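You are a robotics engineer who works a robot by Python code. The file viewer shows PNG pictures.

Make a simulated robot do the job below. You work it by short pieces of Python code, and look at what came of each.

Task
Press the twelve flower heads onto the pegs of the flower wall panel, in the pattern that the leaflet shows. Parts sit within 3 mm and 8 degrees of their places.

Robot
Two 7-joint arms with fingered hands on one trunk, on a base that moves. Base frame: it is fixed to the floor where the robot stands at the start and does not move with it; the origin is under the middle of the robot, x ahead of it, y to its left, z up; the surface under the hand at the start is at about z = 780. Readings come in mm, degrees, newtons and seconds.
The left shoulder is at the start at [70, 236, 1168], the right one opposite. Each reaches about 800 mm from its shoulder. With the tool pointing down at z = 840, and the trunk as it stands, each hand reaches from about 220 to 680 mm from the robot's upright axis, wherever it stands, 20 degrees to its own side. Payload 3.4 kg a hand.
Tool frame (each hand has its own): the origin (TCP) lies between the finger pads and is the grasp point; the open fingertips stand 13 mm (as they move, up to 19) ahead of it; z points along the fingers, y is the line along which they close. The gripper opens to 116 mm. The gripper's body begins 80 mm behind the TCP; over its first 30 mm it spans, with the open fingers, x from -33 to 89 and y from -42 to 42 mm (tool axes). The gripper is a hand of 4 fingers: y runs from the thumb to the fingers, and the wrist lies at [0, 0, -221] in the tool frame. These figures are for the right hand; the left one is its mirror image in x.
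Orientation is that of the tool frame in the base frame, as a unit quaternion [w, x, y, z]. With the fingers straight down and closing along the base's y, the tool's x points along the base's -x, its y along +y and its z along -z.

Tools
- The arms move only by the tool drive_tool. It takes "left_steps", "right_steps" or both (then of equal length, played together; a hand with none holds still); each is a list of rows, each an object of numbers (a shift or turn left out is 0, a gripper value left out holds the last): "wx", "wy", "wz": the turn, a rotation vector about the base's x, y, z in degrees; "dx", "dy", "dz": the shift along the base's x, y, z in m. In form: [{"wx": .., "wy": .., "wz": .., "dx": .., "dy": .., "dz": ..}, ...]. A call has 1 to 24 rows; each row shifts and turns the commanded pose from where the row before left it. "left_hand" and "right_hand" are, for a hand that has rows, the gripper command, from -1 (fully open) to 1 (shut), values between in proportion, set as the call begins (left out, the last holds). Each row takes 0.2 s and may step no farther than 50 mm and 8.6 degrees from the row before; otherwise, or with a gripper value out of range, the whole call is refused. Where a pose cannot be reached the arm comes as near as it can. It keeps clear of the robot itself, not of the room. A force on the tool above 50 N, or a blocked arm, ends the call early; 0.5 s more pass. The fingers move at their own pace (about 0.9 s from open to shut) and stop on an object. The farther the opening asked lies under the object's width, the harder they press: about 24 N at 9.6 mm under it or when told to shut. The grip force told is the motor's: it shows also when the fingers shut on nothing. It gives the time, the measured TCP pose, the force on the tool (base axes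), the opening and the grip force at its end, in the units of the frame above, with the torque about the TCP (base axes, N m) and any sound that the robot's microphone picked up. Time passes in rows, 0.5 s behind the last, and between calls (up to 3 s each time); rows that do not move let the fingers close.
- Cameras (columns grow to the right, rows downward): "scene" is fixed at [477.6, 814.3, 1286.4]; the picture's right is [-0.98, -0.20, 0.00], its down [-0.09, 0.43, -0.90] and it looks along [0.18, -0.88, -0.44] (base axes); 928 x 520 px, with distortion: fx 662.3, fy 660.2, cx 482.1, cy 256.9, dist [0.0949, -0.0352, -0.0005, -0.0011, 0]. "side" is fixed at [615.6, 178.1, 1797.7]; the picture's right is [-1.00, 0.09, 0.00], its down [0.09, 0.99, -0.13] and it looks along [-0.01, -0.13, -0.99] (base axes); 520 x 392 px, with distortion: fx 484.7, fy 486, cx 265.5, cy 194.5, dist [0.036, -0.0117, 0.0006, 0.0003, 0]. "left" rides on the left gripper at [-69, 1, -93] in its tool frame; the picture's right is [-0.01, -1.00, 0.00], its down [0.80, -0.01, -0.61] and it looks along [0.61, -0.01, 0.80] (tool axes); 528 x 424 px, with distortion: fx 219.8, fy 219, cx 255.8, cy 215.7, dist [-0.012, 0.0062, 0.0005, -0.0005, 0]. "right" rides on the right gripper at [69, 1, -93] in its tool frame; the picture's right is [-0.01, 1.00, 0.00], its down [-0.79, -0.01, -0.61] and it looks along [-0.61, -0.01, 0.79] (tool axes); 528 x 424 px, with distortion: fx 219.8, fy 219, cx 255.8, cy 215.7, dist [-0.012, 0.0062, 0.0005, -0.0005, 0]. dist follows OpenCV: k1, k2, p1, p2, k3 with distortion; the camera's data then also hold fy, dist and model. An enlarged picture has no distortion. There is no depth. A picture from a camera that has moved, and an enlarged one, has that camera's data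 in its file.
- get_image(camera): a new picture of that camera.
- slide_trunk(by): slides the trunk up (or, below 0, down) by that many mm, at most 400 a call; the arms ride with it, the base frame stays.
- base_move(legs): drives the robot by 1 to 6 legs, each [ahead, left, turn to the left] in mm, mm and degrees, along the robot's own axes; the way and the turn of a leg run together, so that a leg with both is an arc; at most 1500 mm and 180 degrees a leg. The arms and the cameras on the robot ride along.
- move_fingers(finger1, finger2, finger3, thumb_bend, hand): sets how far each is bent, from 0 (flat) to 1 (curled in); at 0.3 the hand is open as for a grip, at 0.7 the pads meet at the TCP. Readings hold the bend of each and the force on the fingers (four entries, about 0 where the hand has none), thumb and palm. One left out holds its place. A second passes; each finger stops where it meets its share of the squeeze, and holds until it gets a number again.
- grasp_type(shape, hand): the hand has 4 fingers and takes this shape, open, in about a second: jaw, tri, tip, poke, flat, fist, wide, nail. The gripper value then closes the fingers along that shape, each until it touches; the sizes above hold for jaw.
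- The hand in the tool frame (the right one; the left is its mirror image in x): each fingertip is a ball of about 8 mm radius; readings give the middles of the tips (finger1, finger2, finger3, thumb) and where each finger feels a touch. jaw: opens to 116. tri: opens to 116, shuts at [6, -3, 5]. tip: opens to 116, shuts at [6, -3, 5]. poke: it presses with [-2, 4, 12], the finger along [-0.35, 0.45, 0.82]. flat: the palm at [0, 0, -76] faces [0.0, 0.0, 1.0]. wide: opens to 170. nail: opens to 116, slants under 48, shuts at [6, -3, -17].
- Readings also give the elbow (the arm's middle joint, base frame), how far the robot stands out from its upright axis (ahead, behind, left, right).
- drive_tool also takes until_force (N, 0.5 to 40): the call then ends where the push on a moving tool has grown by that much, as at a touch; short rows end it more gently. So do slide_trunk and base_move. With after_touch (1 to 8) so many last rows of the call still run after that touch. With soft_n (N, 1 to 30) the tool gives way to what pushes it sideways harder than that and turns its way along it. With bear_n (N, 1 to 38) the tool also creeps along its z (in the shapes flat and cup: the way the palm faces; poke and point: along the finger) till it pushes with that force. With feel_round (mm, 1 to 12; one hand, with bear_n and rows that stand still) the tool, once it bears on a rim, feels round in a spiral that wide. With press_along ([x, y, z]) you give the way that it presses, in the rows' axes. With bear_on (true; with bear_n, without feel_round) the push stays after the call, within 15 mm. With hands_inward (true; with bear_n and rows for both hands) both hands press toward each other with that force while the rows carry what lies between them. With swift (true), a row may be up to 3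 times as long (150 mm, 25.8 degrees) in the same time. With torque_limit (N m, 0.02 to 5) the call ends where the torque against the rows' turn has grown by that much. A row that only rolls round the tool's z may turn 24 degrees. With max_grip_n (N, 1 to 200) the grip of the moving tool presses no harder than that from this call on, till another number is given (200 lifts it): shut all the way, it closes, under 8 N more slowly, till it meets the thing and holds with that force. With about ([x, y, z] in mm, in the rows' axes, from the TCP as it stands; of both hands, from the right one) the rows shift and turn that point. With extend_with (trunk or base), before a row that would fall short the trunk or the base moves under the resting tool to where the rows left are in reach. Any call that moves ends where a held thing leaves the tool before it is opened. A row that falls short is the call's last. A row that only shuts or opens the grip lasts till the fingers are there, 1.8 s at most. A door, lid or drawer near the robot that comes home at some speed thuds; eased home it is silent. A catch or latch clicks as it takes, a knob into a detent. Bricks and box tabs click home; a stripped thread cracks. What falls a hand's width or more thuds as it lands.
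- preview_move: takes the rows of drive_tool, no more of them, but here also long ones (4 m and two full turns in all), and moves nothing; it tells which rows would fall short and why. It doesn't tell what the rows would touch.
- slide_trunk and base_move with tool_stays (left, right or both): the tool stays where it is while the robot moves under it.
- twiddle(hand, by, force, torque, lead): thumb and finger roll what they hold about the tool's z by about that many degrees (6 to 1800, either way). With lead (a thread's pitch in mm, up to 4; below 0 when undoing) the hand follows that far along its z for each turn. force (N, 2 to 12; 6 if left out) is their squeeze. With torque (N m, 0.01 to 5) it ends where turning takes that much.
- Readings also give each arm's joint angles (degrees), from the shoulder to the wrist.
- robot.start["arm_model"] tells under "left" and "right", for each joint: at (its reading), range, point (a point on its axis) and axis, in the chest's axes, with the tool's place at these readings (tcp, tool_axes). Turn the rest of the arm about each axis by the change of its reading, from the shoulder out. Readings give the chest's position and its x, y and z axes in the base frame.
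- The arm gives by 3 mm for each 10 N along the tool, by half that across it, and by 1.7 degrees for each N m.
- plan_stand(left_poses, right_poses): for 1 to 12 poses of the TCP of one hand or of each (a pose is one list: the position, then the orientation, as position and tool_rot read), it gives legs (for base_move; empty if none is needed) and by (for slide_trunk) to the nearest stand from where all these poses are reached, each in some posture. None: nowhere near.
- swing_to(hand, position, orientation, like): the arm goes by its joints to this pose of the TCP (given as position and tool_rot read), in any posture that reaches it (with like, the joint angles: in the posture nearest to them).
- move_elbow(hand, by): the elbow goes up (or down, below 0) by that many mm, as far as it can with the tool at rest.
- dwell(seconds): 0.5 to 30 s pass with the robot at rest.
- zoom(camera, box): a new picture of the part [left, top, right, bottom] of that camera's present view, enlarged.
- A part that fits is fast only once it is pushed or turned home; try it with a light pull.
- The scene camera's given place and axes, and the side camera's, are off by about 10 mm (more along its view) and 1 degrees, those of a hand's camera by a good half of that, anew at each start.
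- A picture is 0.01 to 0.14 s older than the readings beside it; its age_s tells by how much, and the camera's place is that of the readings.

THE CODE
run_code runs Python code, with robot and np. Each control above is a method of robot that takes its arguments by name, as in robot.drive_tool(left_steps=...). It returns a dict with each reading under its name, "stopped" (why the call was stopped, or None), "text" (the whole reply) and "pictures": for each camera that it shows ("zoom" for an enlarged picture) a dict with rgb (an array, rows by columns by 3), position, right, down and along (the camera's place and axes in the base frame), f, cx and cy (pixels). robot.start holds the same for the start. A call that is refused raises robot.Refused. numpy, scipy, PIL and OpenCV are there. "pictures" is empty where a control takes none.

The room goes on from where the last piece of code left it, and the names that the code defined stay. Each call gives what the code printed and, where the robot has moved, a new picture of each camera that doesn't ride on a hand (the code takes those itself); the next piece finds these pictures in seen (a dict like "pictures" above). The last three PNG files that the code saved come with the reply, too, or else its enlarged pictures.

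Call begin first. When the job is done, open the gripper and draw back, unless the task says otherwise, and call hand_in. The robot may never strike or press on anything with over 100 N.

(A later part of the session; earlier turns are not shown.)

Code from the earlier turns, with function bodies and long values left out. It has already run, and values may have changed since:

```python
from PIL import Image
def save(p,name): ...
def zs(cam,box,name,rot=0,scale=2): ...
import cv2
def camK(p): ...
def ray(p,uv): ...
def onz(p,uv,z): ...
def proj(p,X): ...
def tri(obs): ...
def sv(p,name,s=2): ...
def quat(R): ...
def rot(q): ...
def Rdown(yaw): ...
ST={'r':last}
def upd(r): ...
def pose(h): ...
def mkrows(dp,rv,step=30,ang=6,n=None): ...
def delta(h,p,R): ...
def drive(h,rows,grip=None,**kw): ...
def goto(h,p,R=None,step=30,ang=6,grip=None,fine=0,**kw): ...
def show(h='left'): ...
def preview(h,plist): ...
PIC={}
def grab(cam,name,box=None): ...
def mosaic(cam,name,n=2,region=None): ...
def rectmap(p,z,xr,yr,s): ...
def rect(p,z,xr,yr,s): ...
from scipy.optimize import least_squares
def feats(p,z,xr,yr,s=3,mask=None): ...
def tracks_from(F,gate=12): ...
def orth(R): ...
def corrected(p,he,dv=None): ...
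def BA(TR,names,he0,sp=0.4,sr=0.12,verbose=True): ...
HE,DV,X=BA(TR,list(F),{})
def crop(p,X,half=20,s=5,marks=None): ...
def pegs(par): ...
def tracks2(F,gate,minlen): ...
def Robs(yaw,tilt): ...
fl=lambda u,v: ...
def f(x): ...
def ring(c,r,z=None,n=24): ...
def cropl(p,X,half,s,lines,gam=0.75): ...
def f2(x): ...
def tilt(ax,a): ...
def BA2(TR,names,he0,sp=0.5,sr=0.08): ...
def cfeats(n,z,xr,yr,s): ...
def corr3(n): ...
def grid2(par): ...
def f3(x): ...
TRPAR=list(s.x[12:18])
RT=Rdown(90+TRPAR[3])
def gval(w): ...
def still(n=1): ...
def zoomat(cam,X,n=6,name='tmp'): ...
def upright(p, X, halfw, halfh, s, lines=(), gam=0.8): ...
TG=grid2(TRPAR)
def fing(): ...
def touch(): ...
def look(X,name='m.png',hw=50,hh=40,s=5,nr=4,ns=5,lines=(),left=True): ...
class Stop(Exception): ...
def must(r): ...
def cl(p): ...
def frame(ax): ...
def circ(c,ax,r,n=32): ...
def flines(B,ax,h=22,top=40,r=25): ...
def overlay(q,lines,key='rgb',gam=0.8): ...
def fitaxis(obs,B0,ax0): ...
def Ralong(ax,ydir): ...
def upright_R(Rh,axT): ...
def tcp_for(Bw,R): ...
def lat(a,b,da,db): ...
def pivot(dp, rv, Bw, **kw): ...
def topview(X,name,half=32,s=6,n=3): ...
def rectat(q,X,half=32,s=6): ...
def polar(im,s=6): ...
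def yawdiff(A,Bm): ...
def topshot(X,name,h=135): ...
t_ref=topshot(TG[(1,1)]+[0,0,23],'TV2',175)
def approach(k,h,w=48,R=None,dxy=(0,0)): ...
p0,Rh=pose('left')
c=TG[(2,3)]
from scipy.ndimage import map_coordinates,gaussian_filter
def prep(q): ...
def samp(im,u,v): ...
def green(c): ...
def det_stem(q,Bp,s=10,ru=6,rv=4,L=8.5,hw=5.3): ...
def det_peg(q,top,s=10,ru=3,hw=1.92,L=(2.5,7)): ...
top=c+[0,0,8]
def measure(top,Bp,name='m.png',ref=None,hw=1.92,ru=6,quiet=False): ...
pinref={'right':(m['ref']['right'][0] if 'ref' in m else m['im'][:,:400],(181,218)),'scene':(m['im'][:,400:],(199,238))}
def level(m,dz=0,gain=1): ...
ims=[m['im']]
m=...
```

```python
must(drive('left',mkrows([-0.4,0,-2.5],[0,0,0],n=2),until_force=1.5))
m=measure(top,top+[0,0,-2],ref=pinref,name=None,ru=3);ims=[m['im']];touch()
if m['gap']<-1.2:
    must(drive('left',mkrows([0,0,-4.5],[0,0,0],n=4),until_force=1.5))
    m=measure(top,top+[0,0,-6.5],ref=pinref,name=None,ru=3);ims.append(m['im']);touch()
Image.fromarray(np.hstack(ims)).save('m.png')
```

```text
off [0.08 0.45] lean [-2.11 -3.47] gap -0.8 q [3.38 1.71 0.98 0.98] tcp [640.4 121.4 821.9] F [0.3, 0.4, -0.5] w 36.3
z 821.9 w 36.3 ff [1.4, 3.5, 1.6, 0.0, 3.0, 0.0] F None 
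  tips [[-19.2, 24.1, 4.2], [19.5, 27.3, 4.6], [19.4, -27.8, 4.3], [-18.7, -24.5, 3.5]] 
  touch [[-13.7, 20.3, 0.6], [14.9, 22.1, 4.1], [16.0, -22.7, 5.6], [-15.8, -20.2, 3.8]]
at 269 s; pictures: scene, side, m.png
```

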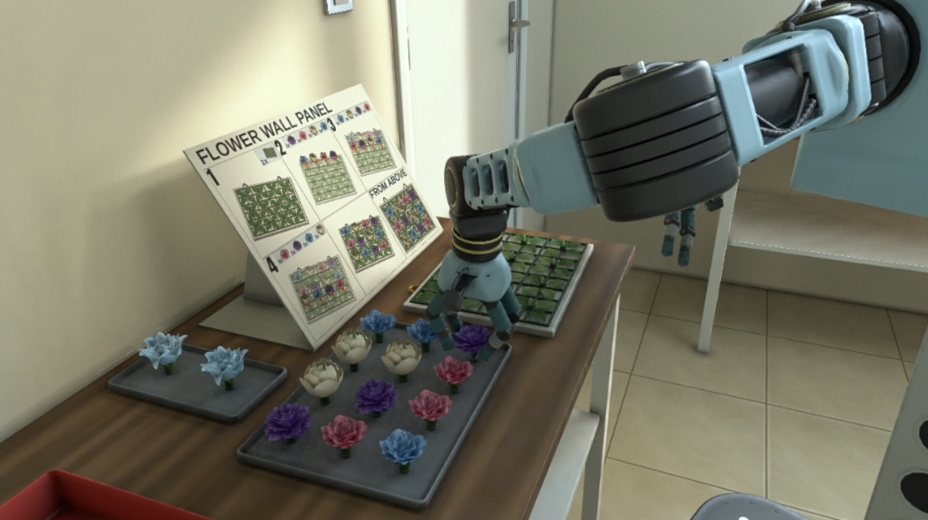

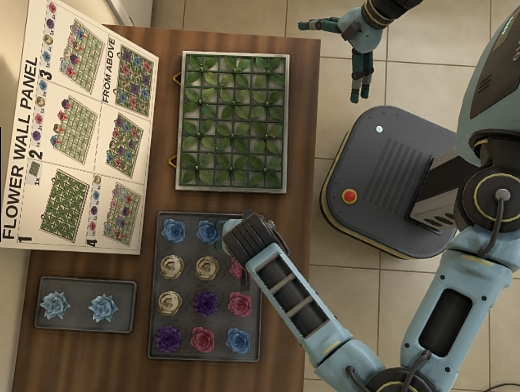

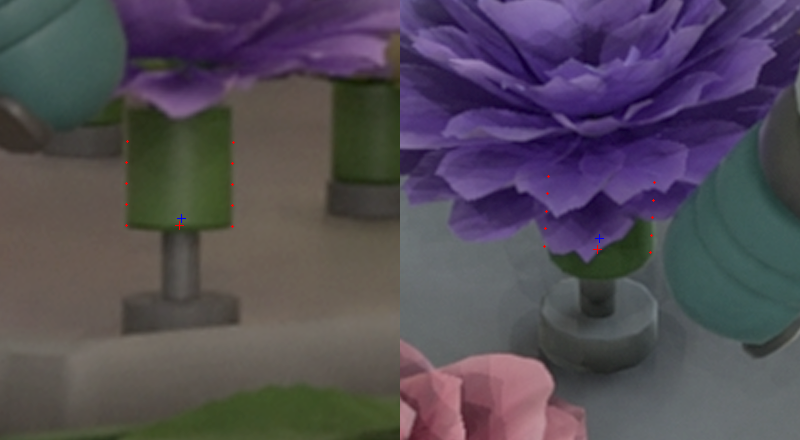

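```python
ims=[]
for i in range(4):
    must(drive('left',mkrows([0,0,-2],[0,0,0],n=2)+still(2),until_force=1.5))
    m=measure(top,top+[0,0,m['gap']-2],ref=pinref,name=None,ru=3);ims.append(m['im'][:,:400])
    if m['gap']<-6.3: break
Image.fromarray(np.hstack(ims)).save('m.png')
```

```text
off [0.44 0.39] lean [-3.94 -3.92] gap -3.4 q [3.59 1.66 0.98 0.97] tcp [640.7 121.  817.8] F [0.56, -0.24, -0.04] w 36.1
off [0.87 0.66] lean [-5.99 -5.53] gap -5.9 q [3.42 1.43 0.97 0.93] tcp [640.3 121.5 815.4] F [-0.07, 0.09, -0.04] w 36.1
off [0.04 0.36] lean [-6.2  -6.69] gap -7.3 q [3.52 1.33 0.97 0.93] tcp [639.4 120.7 813.2] F [0.48, 0.41, 0.71] w 35.8
at 272 s; pictures: scene, side, m.png
```

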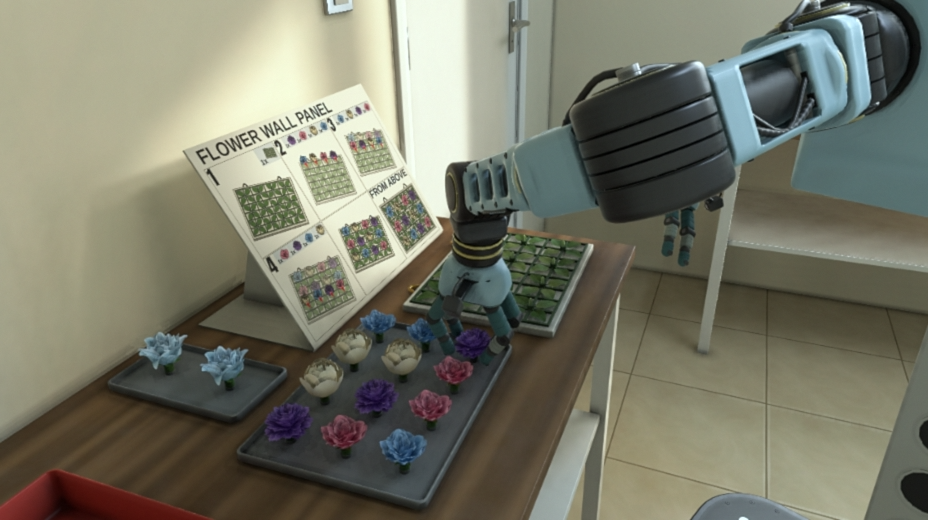

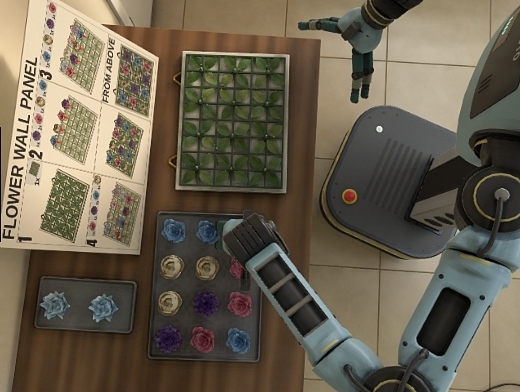

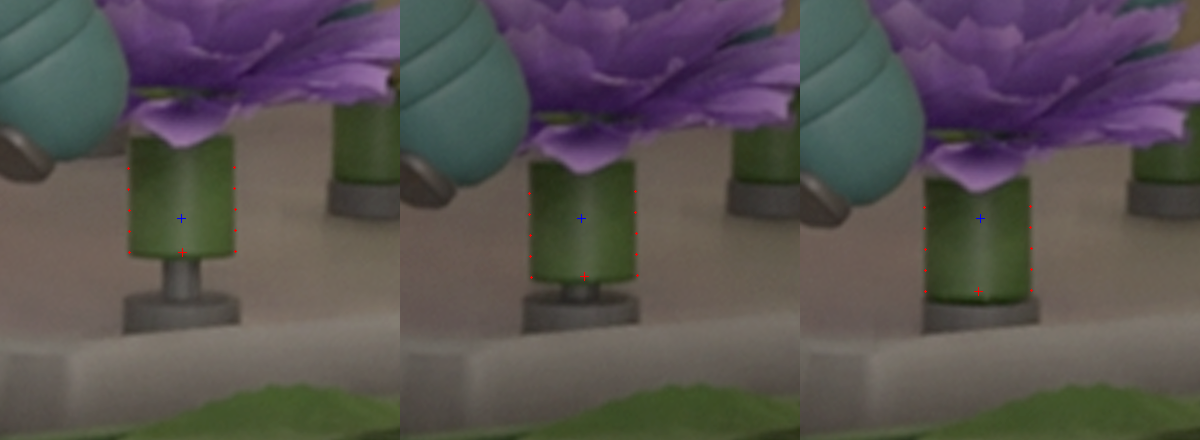

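```python
must(drive('left',still(3),grip=gval(48)))
must(drive('left',mkrows([0,0,45],[0,0,0],step=8),until_force=3))
must(goto('left',(c[0],c[1]-20,885),RT,grip=gval(80)))
t_now=topshot(c+[0,0,23],'TV1',175)
print(yawdiff(t_now,t_ref))
Image.fromarray(np.hstack([t_now,t_ref])).save('m.png')
```

```text
[(np.float64(-160.0), 0.4), (np.float64(-5.0), 0.12), (np.float64(19.5), 0.11), (np.float64(46.5), 0.08)]
at 279 s; pictures: scene, side, m.png
```

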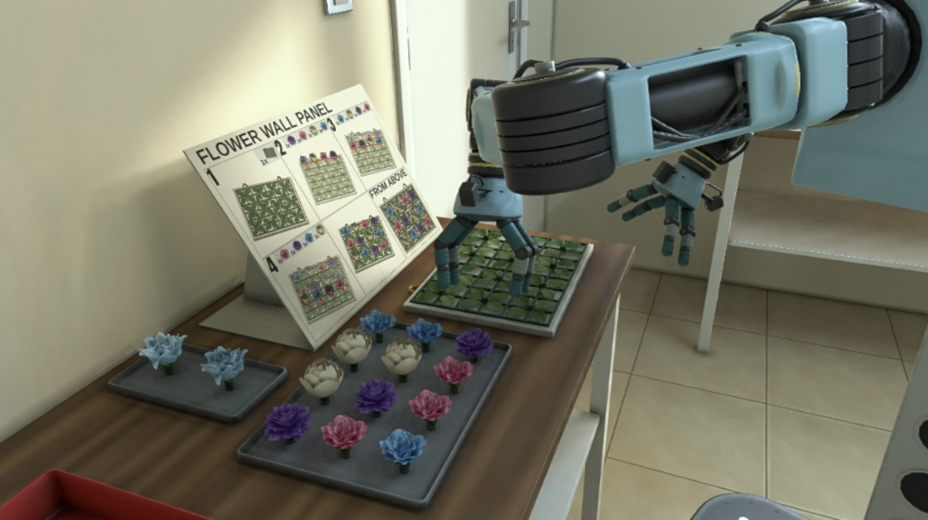

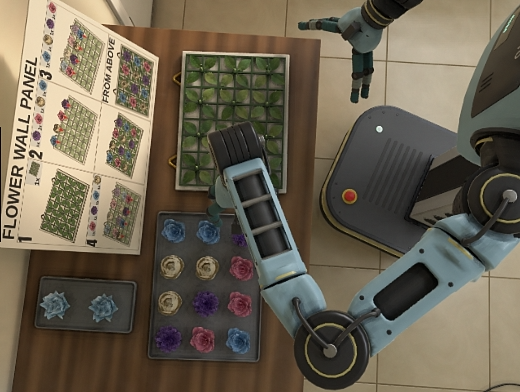

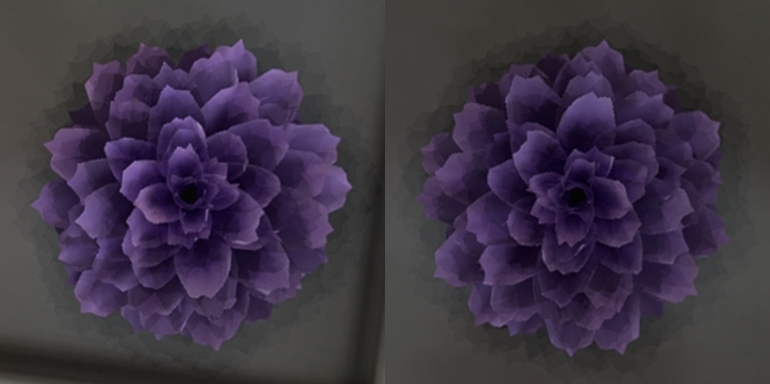

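```python
Rpk=Rdown(90+TRPAR[3]-180)
must(goto('left',(c[0],c[1],890),Rdown(0),ang=8));must(goto('left',(c[0],c[1],885),Rpk,ang=8));show()
approach((2,3),26,R=Rpk)
def brief():
    r=ST['r'];t=r.get('left_touch') or []
    print('z %.1f'%r['left_position'][2],'F',r.get('left_mean force',r['left_force']),'w',r['left_width'],'g',r['left_grip_force'],'ff',r['left_finger forces'],'tz',[None if x is None else x[2] for x in t],'tipz',[x[2] for x in r['left_fingertips']])
must(drive('left',still(6),grip=1,max_grip_n=2.5));brief()
must(drive('left',still(4),grip=1,max_grip_n=7));brief()
ims=[measure(top,top+[0,0,-7.5],ref=pinref,name=None,ru=3)['im'][:,:400]]
for i in range(4):
    must(drive('left',mkrows([0,0,-1],[0,0,0],n=1)+still(3)));brief()
    ims.append(measure(top,top+[0,0,-7.5],ref=pinref,name=None,ru=3,quiet=True)['im'][:,:400])
    if ST['r']['left_width']<31 or ST['r']['left_mean force'][2]>8: break
Image.fromarray(np.hstack(ims)).save('m.png')
```

```text
left p [639.9 119.7 884.1] rv [ -0.26   0.13 -97.54] F [-0.1, 0.3, -0.3] w 79.0 g 0.0 j [68.2, 91.4, -81.2, 119.5, -95.9, 78.5, -128.7] el [461.0, 358.8, 1169.0]
at [-0.91  1.85 28.09]
z 815.1 F [0.28, -0.01, 0.15] w 35.7 g 2.3 ff [2.1, 1.9, 2.2, 0.1, 1.8, 0.0] tz [2.4, 1.4, 2.2, 3.5] tipz [5.8, 3.1, 5.8, 4.0]
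z 815.1 F [-0.25, -0.41, -0.16] w 34.4 g 6.2 ff [5.2, 3.7, 4.8, 0.0, 5.2, 0.0] tz [2.5, 1.5, 1.1, 3.3] tipz [3.8, 3.9, 3.5, 3.8]
off [0.44 0.76] lean [0.33 4.89] gap -6.2 q [3.1  1.61 0.97 0.93] tcp [638.5 119.7 815.1] F [-0.25, -0.41, -0.16] w 34.4
z 813.1 F [0.02, -0.48, -0.05] w 33.3 g 6.8 ff [6.1, 4.2, 5.0, 0.1, 5.4, 0.1] tz [1.9, 1.0, 0.6, 3.8] tipz [3.8, 3.9, 3.5, 4.5]
z 813.2 F [-0.17, 0.33, 0.03] w 33.3 g 6.7 ff [6.1, 4.3, 5.0, 0.1, 5.4, 0.0] tz [2.2, 0.7, 0.8, 4.1] tipz [3.8, 3.9, 3.5, 4.5]
z 812.7 F [-0.36, 0.58, 0.97] w 33.6 g 6.4 ff [7.0, 4.2, 5.1, 0.1, 6.2, 0.1] tz [1.0, 0.1, -0.1, 3.8] tipz [3.8, 3.7, 3.5, 4.0]
z 811.0 F [0.52, 0.02, 3.0] w 33.1 g 6.7 ff [6.9, 4.0, 4.5, 0.0, 5.9, 0.0] tz [0.8, -0.1, 1.0, 4.6] tipz [3.8, 3.7, 4.1, 4.0]
at 296 s; pictures: scene, side, m.png
```

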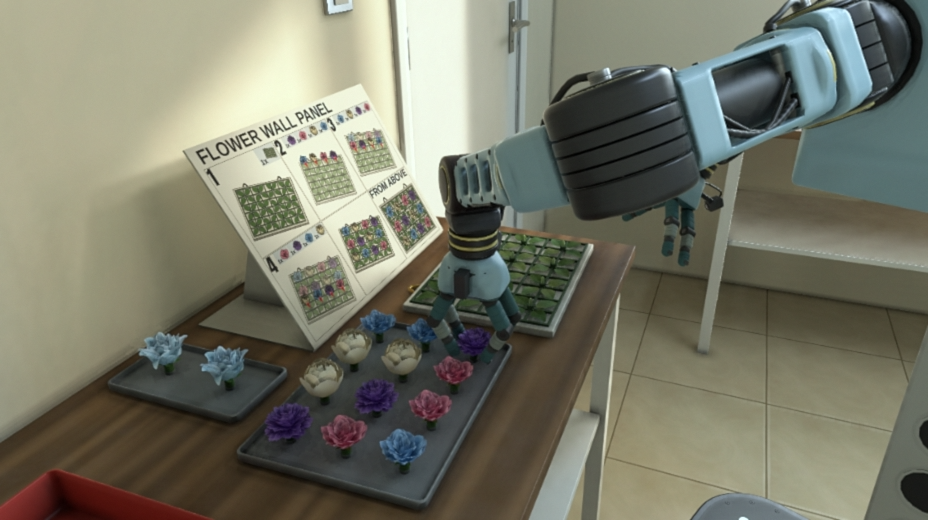

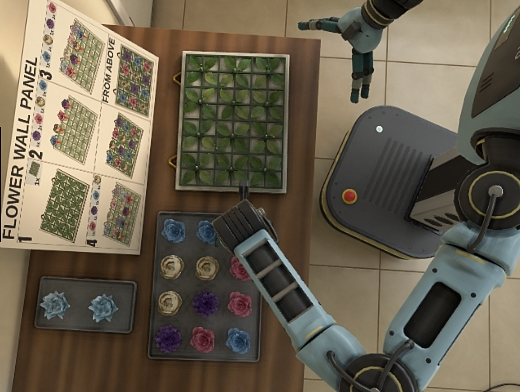

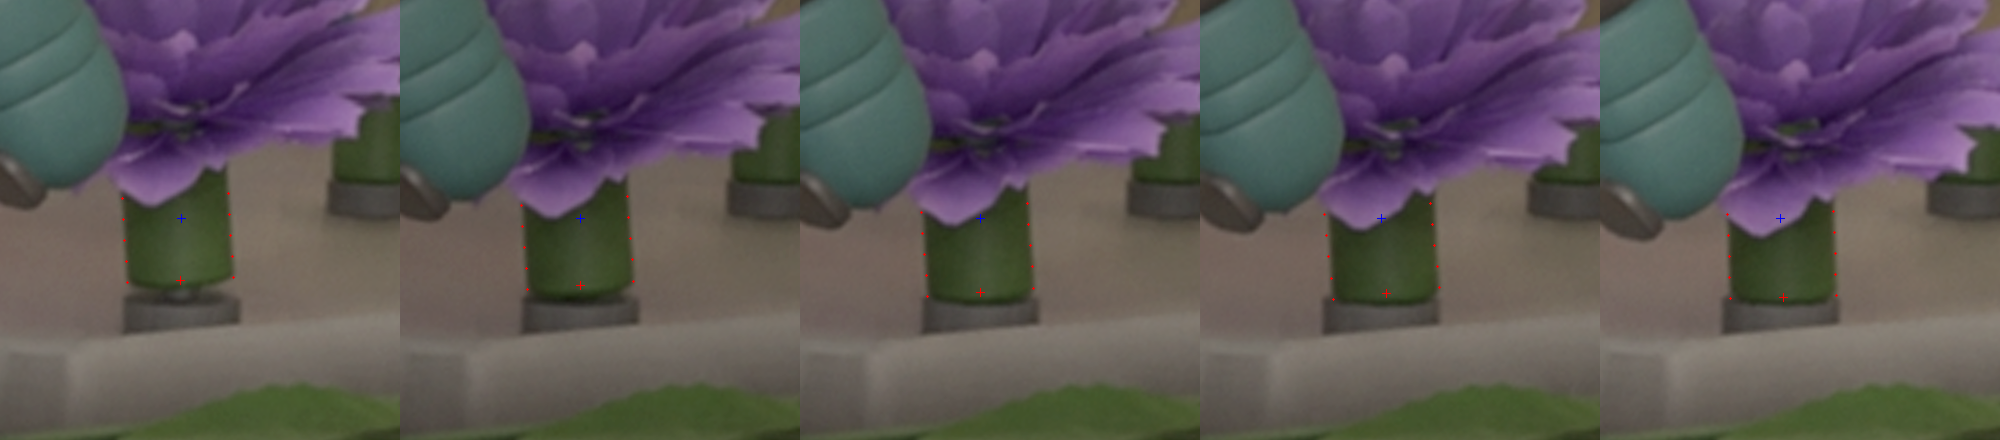

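```python
ims=[]
for i in range(4):
    must(drive('left',mkrows([0,0,-1],[0,0,0],n=1)+still(3)));brief()
    ims.append(measure(top,top+[0,0,-7.5],ref=pinref,name=None,ru=3,quiet=True)['im'][:,:400])
    if ST['r']['left_width']<30.5 or ST['r']['left_mean force'][2]>9: break
Image.fromarray(np.hstack(ims)).save('m.png')
must(drive('left',mkrows([0,0,2],[0,0,0],n=1)+still(2),grip=gval(48)));brief()
```

```text
z 809.3 F [0.82, 0.54, 3.07] w 33.1 g 6.9 ff [7.3, 3.8, 4.9, 0.0, 5.9, 0.0] tz [-0.2, -1.3, -0.5, 2.3] tipz [3.8, 4.1, 4.3, 4.0]
z 810.9 F [-0.71, 0.39, 4.15] w 33.3 g 7.0 ff [6.5, 3.2, 4.4, 0.1, 6.4, 0.0] tz [-0.7, -1.2, -1.3, 3.3] tipz [3.8, 4.1, 4.3, 4.0]
z 808.0 F [-0.4, 0.01, -0.12] w 9.1 g 0.1 ff [0.2, 0.1, 0.1, 0.0, 0.1, 0.0] tz [] tipz [4.9, 5.4, 4.0, 5.5]
z 809.1 F [0.01, 0.53, -0.07] w 47.4 g 0.1 ff [0.1, 0.0, 0.0, 0.0, 0.0, 0.0] tz [] tipz [4.7, 5.2, 4.5, 5.2]
at 301 s; pictures: scene, side, m.png
```

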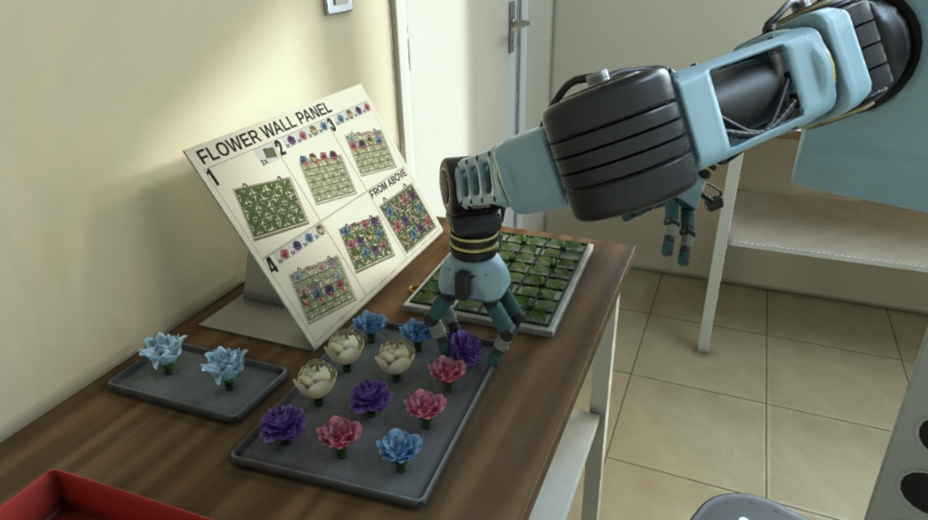

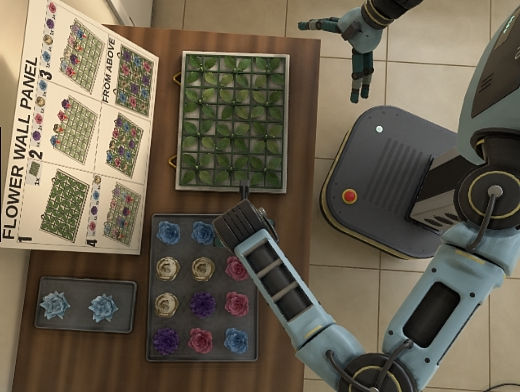

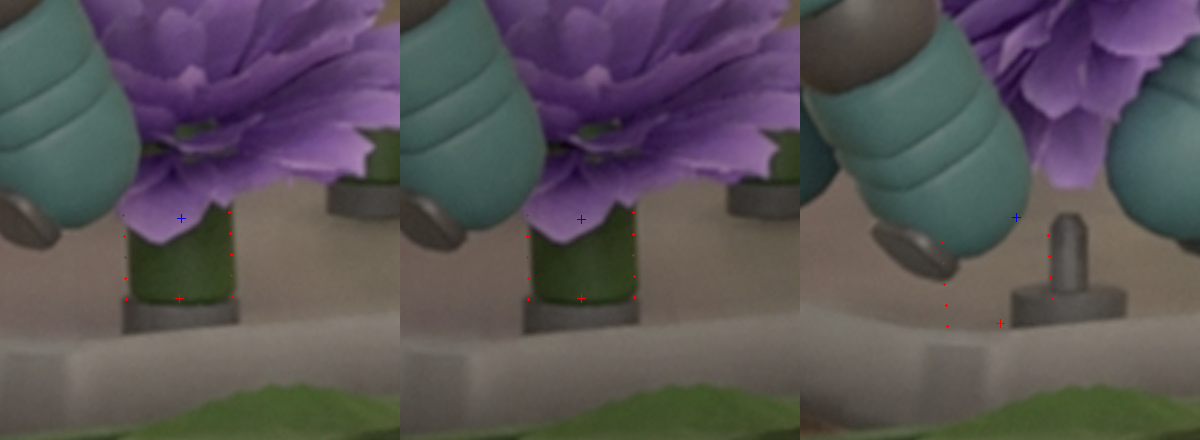

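```python
a,b,im=look(c+[5,0,22],'m1.png',hw=55,hh=40,s=5,nr=4,ns=4);
```

```text
at 301 s; pictures: m1.png
```

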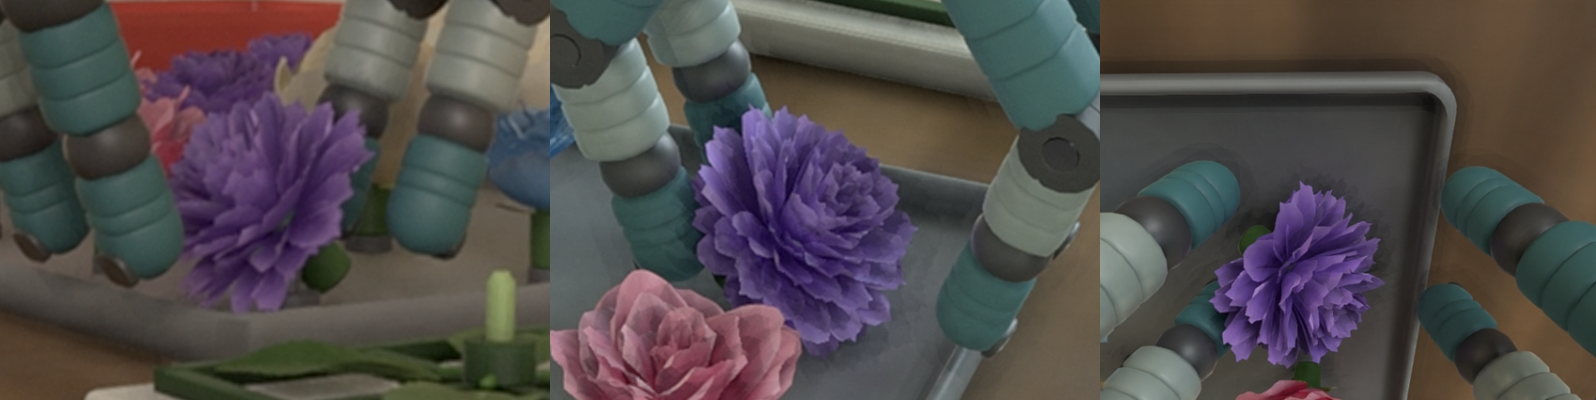

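```python
must(drive('left',still(2),grip=gval(54)))
must(drive('left',mkrows([0,0,40],[0,0,0],step=3),until_force=3));brief()
must(goto('left',(c[0],c[1],890),None))
must(goto('left',(c[0],c[1]-10,890),Rdown(0),ang=8,grip=gval(80)));must(goto('left',(c[0],c[1]-30,885),RT,ang=8))
C=c+[5,3,20]
t_now=topshot(C,'TV1',175)
Image.fromarray(t_now).save('m.png')
a,b,im=look(C,'m1.png',hw=45,hh=35,s=7,nr=5,ns=5,left=False);
```

```text
z 850.4 F [0.4, 0.7, 1.1] w 53.8 g 0.0 ff [0.0, 0.1, 0.0, 0.0, 0.0, 0.0] tz [] tipz [5.5, 5.0, 5.2, 5.0]
at 314 s; pictures: scene, side, m.png, m1.png
```

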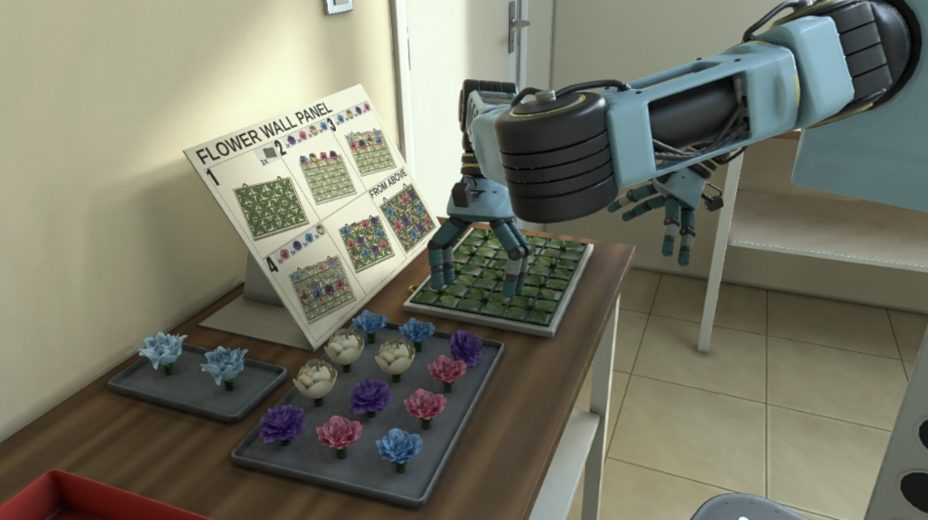

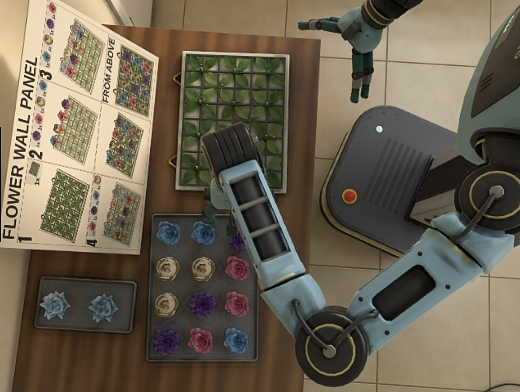

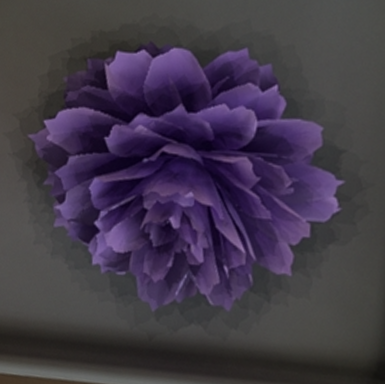

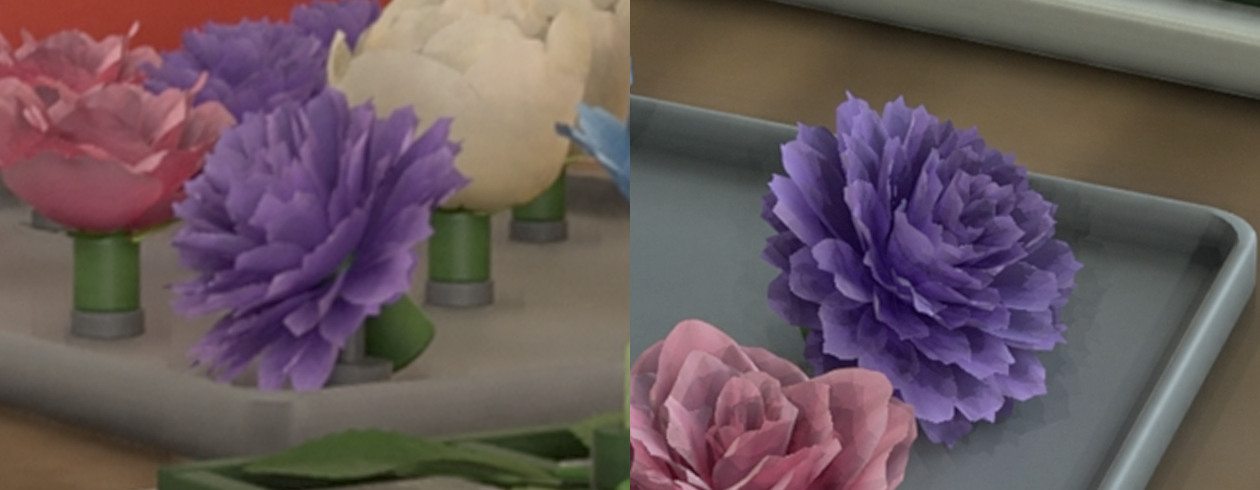

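```python
C=np.array([646,121,806.])
must(goto('left',(640,50,890),Rdown(0),ang=8));must(goto('left',(640,45,870),Rdown(-95),ang=8));upd(robot.dwell(seconds=0.5));show()
q1=upright(zoomat('left',C,4,'X2'),C,40,35,8)
must(goto('left',(690,90,885),Rdown(-35),ang=8));upd(robot.dwell(seconds=0.5));show()
q2=upright(zoomat('left',C,4,'X3'),C,40,35,8)
Image.fromarray(np.hstack([q1['view'],q2['view']])).save('m.png')
```

```text
left p [642.2  41.2 872.8] rv [ -0.13  -0.13 -94.94] F [-0.3, 0.2, -0.2] w 80.7 g 0.1 j [58.7, 75.7, -70.9, 115.2, -101.7, 82.8, -115.6] el [510.5, 315.3, 1138.2]
left p [691.2  90.4 883.2] rv [  0.12   0.   -35.02] F [-0.5, -0.5, 0.4] w 80.7 g 0.0 j [59.2, 79.6, -67.2, 106.4, -97.5, 84.2, -68.5] el [496.9, 327.3, 1143.0]
at 323 s; pictures: scene, side, m.png
```

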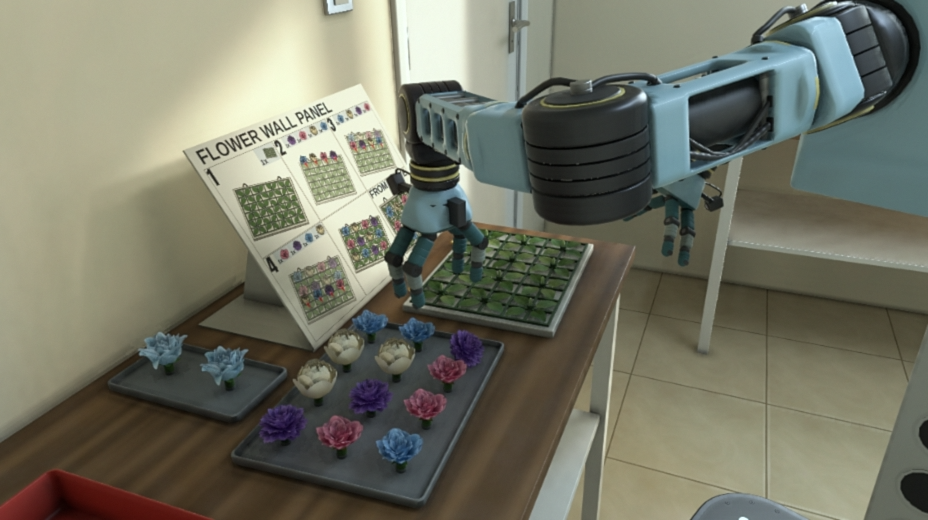

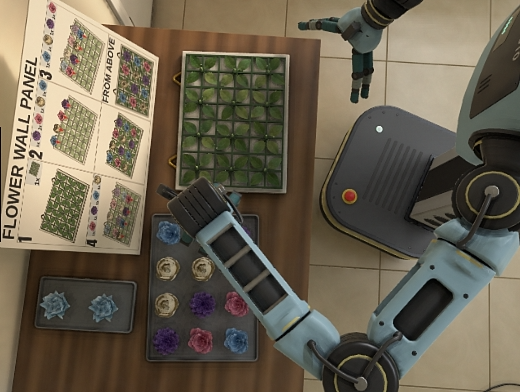

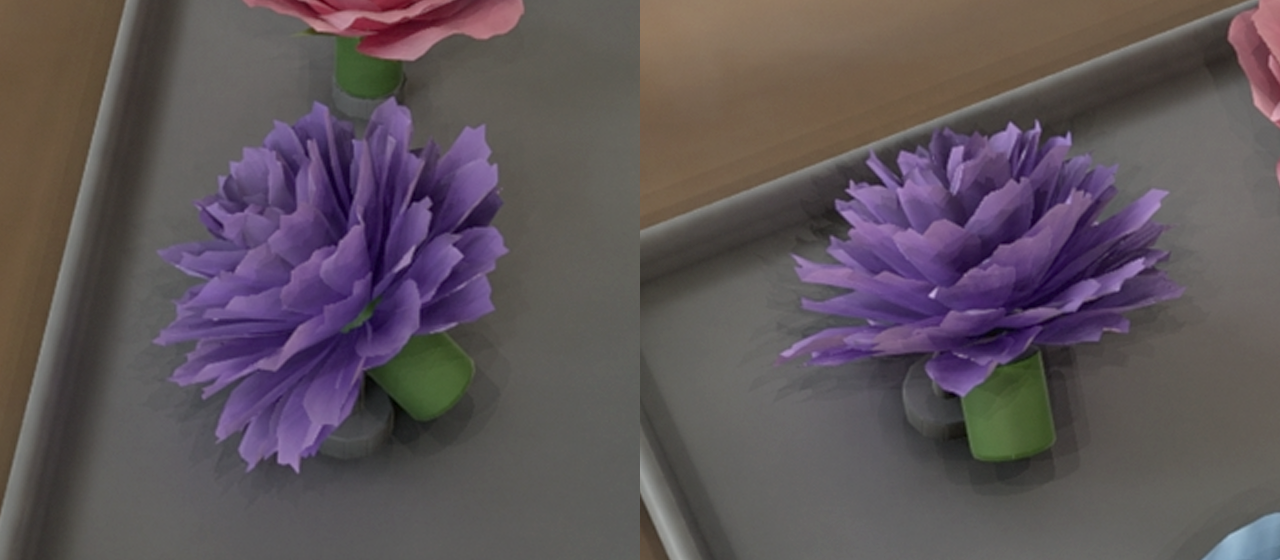

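```python
B,ax=fitaxis([(q1,(444,389),[(300,250)]),(q2,(374,448),[(352,320)]),(a,(408,345),[(290,225)])],C+[15,-5,-15],np.array([-0.55,0.15,0.8]))
print(B,ax,np.degrees(np.arccos(ax[2])))
L=flines(B,ax,h=21)
Image.fromarray(np.vstack([np.hstack([overlay(q1,L),overlay(q2,L)]),np.pad(np.hstack([overlay(a,L),overlay(b,L)]),((0,0),(0,20),(0,0)))])).save('m.png')
yd=np.cross(ax,[0,0,1.]);yd/=np.linalg.norm(yd);RG=Ralong(ax,yd);print(RG.as_matrix())
G=B+ax*26.5+RG.apply([-2,0,0]);print(G)
print([G+RG.apply([sx*19,sy*33,5]) for sx in (1,-1) for sy in (1,-1)])
print(preview('left',[((660,120,900),Rdown(-10)),(G+ax*50+[0,0,20],RG),(G,RG)]))
```

```text
res [ -2.88 -12.43  -3.19  -2.79  -0.57   4.07   8.66   9.3    2.09]
[661.79 118.5  789.88] [-0.68  0.23  0.7 ] 45.594059165422784
[[-0.66  0.32  0.68]
 [ 0.22  0.95 -0.23]
 [-0.71  0.   -0.7 ]]
[645.16 124.07 809.85]
[array([646.43, 158.45, 792.78]), array([625.46,  95.87, 792.78]), array([671.64, 150.  , 819.93]), array([650.67,  87.42, 819.93])]
left hand would fall short: row 2, 3 (row 2: joint 4 at its end (1 is at the shoulder); short by 18.0 mm and 14.0 degrees; another posture of the arm reaches the last pose; with extend_with the robot looks for a place from which the rows are in reach)
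left fingertips at the last pose, as now bent (base frame): [[675.0, 165.0, 821.0], [650.0, 174.0, 794.0], [619.0, 83.0, 794.0], [644.0, 74.0, 820.0]]
at 323 s; pictures: scene, side, m.png
```

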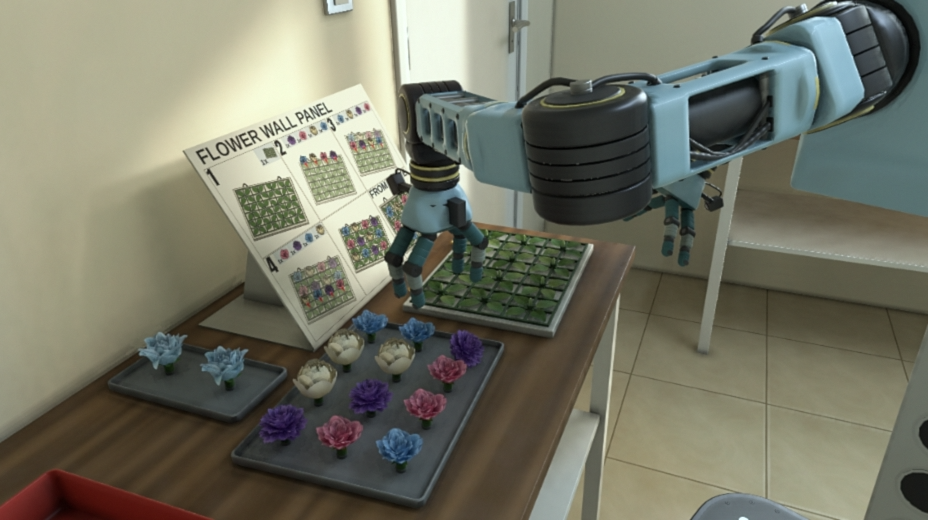

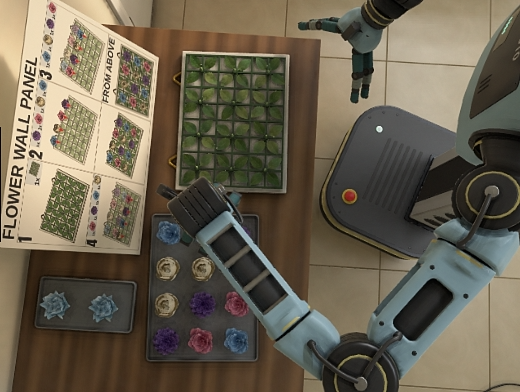

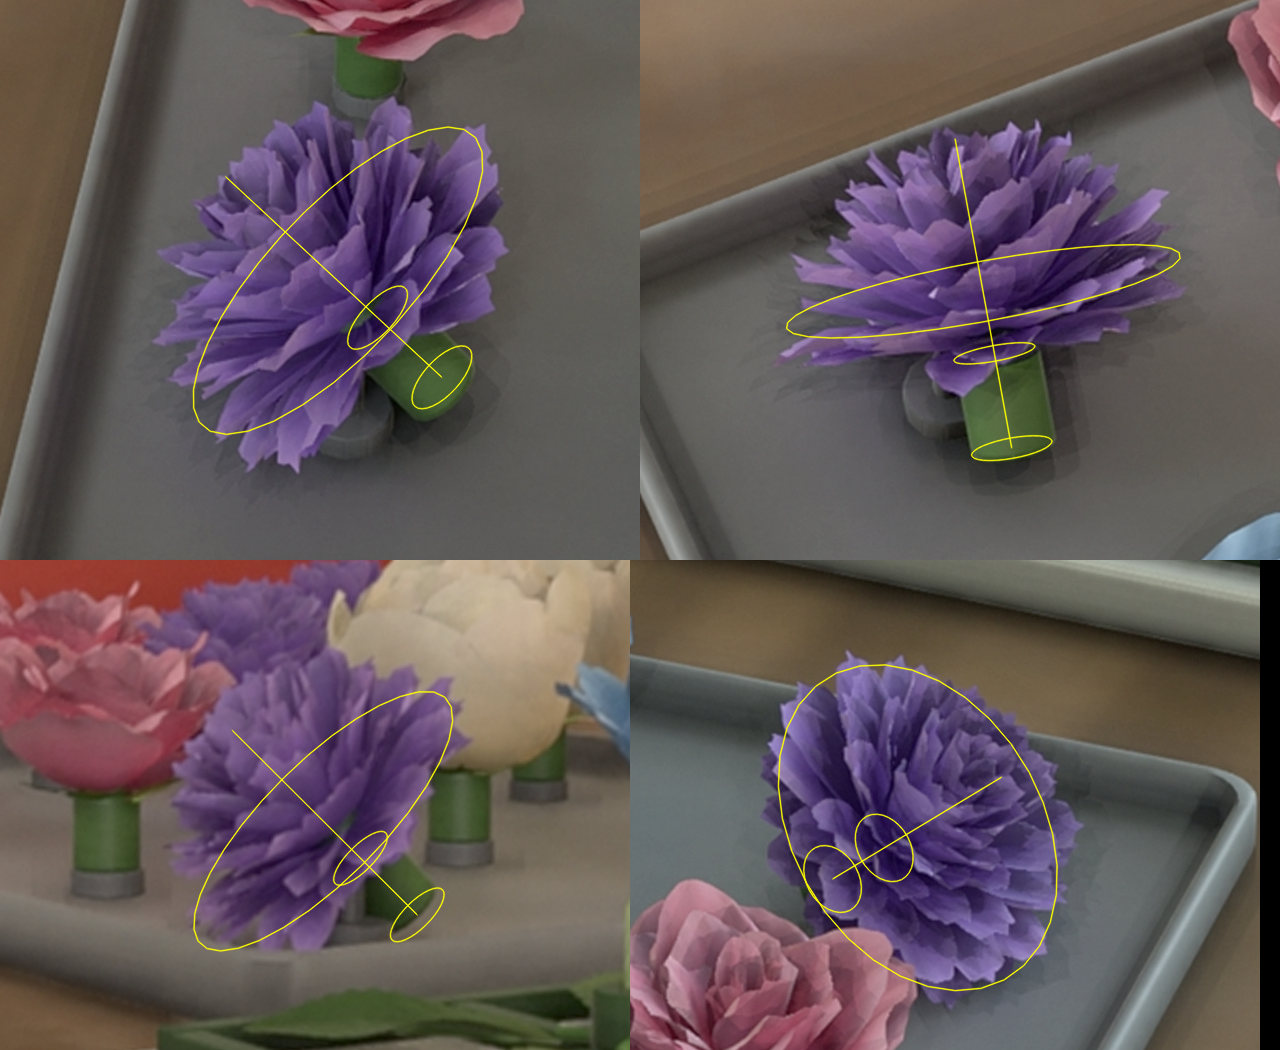

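```python
must(goto('left',(640,-30,900),Rdown(-10),ang=8))
TRPAR0=list(TRPAR);TG0=grid2(TRPAR0)
def locate_tray(keys,show_=True):
    p=mosaic('scene','S2',5,(220,290,530,490));cs=corrected(p,HE['scene']);c0=corrected(PIC['S1'],HE['scene'])
    g0=PIC['S1']['rgb'].astype(np.float32);g1=p['rgb'].astype(np.float32);obs=[]
    for k in keys:
        u0=proj(c0,TG0[k])[0];u1=proj(cs,TG[k])[0]
        a0=np.round(u0).astype(int);a1=np.round(u1).astype(int);M=55
        T=g0[a0[1]-22:a0[1]+28,a0[0]-36:a0[0]+36];S=g1[a1[1]-22-M:a1[1]+28+M,a1[0]-36-M:a1[0]+36+M]
        cc=cv2.matchTemplate(S,T,cv2.TM_CCOEFF_NORMED);_,pc,_,loc=cv2.minMaxLoc(cc)
        obs.append((k,a1+np.array(loc)-M+(u0-a0),pc))
    f=lambda x:np.concatenate([proj(cs,grid2([x[0],x[1],TRPAR0[2],x[2]]+TRPAR0[4:])[k])[0]-u for k,u,pc in obs])
    s=least_squares(f,[TRPAR[0],TRPAR[1],TRPAR[3]],loss='soft_l1')
    print('tray',s.x,'shift',s.x-[TRPAR0[0],TRPAR0[1],TRPAR0[3]],'res',s.fun,[round(o[2],2) for o in obs])
    return [s.x[0],s.x[1],TRPAR0[2],s.x[2]]+TRPAR0[4:],cs
TRPAR,cs=locate_tray([(2,0),(1,0),(0,1),(2,1),(2,2),(1,2),(0,2),(1,3),(0,3)])
TG=grid2(TRPAR);RT=Rdown(90+TRPAR[3]);c=TG[(2,3)];print(c,TG[(2,2)])
print('corner',onz(b,(615,230),791),onz(b,(540,400),791))
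sv(PIC['S2'],'s.png',0.6)
```

```text
tray [729.07 212.87  -6.2 ] shift [7.17 1.57 1.6 ] res [-0.35  0.25  0.06 -0.62 -0.14 -0.01  0.14 -0.14  0.43 -0.1   0.47  0.56  0.66 -0.2  -3.01  0.34 -0.19  0.11] [0.97, 0.97, 0.98, 0.99, 0.98, 0.99, 0.99, 0.94, 0.99]
[649.22 117.06 787.01] [656.71 185.91 787.01]
corner [607.52  83.78 791.  ] [609.66 128.61 791.  ]
at 325 s; pictures: scene, side, s.png
```

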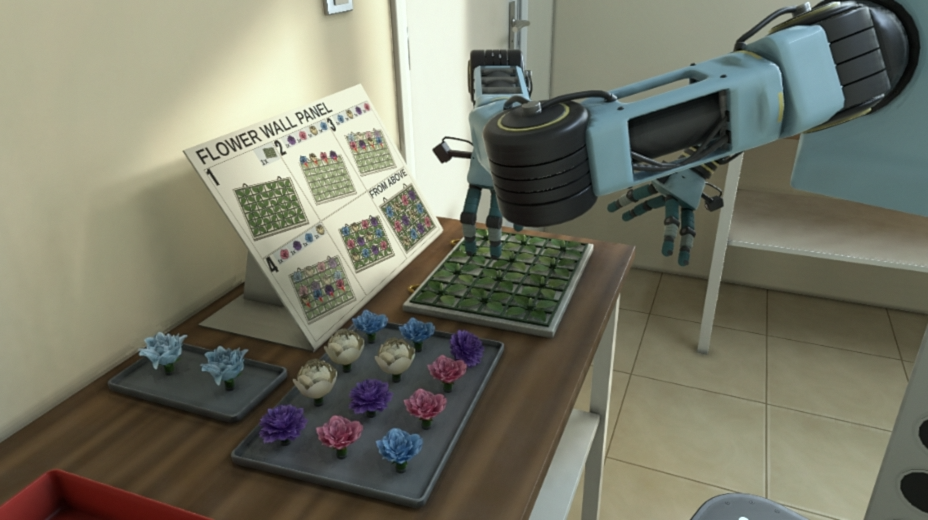

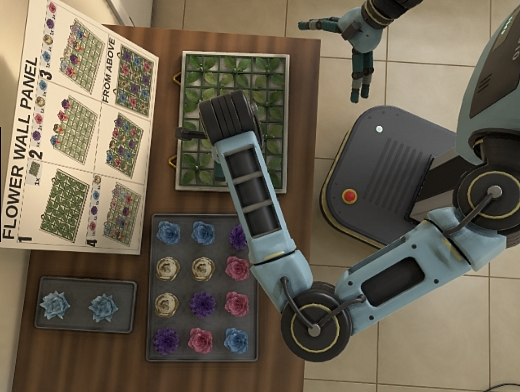

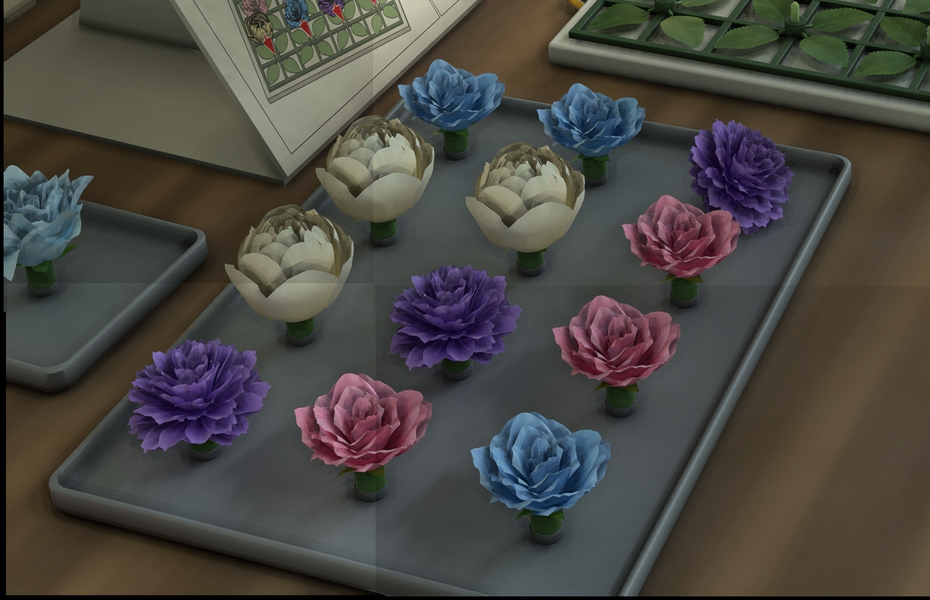

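```python
def approach(k,h,w=48,R=None,dxy=(0,0),zs=885):
    R=RT if R is None else R
    c=TG[k]+[dxy[0],dxy[1],0]
    must(goto('left',(c[0],c[1],zs),R,grip=gval(w),ang=8))
    must(goto('left',(c[0],c[1],858),R,step=12,fine=1))
    tgt=np.array([c[0],c[1],c[2]+h])
    must(goto('left',tgt+[0,0,4],R,step=5,until_force=2.5))
    for i in range(3):
        e=tgt-pose('left')[0]
        if i>0 and np.abs(e).max()<0.8: break
        must(drive('left',mkrows(e*(1 if i==0 else 0.7),[0,0,0],n=2),until_force=2.5))
    p,_=pose('left');print('at',p-TG[k])
must(goto('left',(640,-30,900),RT,ang=8))
k=(1,1);c=TG[k]
approach(k,30,w=46);brief()
a,b,im=look(c+[0,0,22],'m1.png',hw=45,hh=35,s=6,nr=5,ns=4);
must(drive('left',still(6),grip=1,max_grip_n=2.0));brief();w0=ST['r']['left_width']
must(drive('left',still(6),grip=gval(w0-3.5),max_grip_n=4));brief()
a,b,im=look(c+[0,0,22],'m2.png',hw=45,hh=35,s=6,nr=5,ns=4);
```

```text
at [-1.11  0.6  30.29]
z 817.3 F [0.4, 0.1, 0.0] w 47.3 g 0.0 ff [0.0, 0.0, 0.0, 0.0, 0.0, 0.1] tz [] tipz [4.7, 4.8, 4.4, 5.1]
z 817.4 F [0.06, 0.36, 0.24] w 34.8 g 2.2 ff [1.2, 1.1, 1.4, 0.1, 1.2, 0.0] tz [2.5, 3.4, 5.7, 6.6] tipz [4.1, 5.1, 4.5, 5.3]
z 817.3 F [-0.2, -0.14, -0.23] w 33.8 g 4.1 ff [2.5, 2.5, 2.5, 0.1, 2.5, 0.0] tz [2.8, 3.7, 6.6, 6.1] tipz [4.1, 5.1, 4.1, 5.6]
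at 341 s; pictures: scene, side, m1.png, m2.png
```

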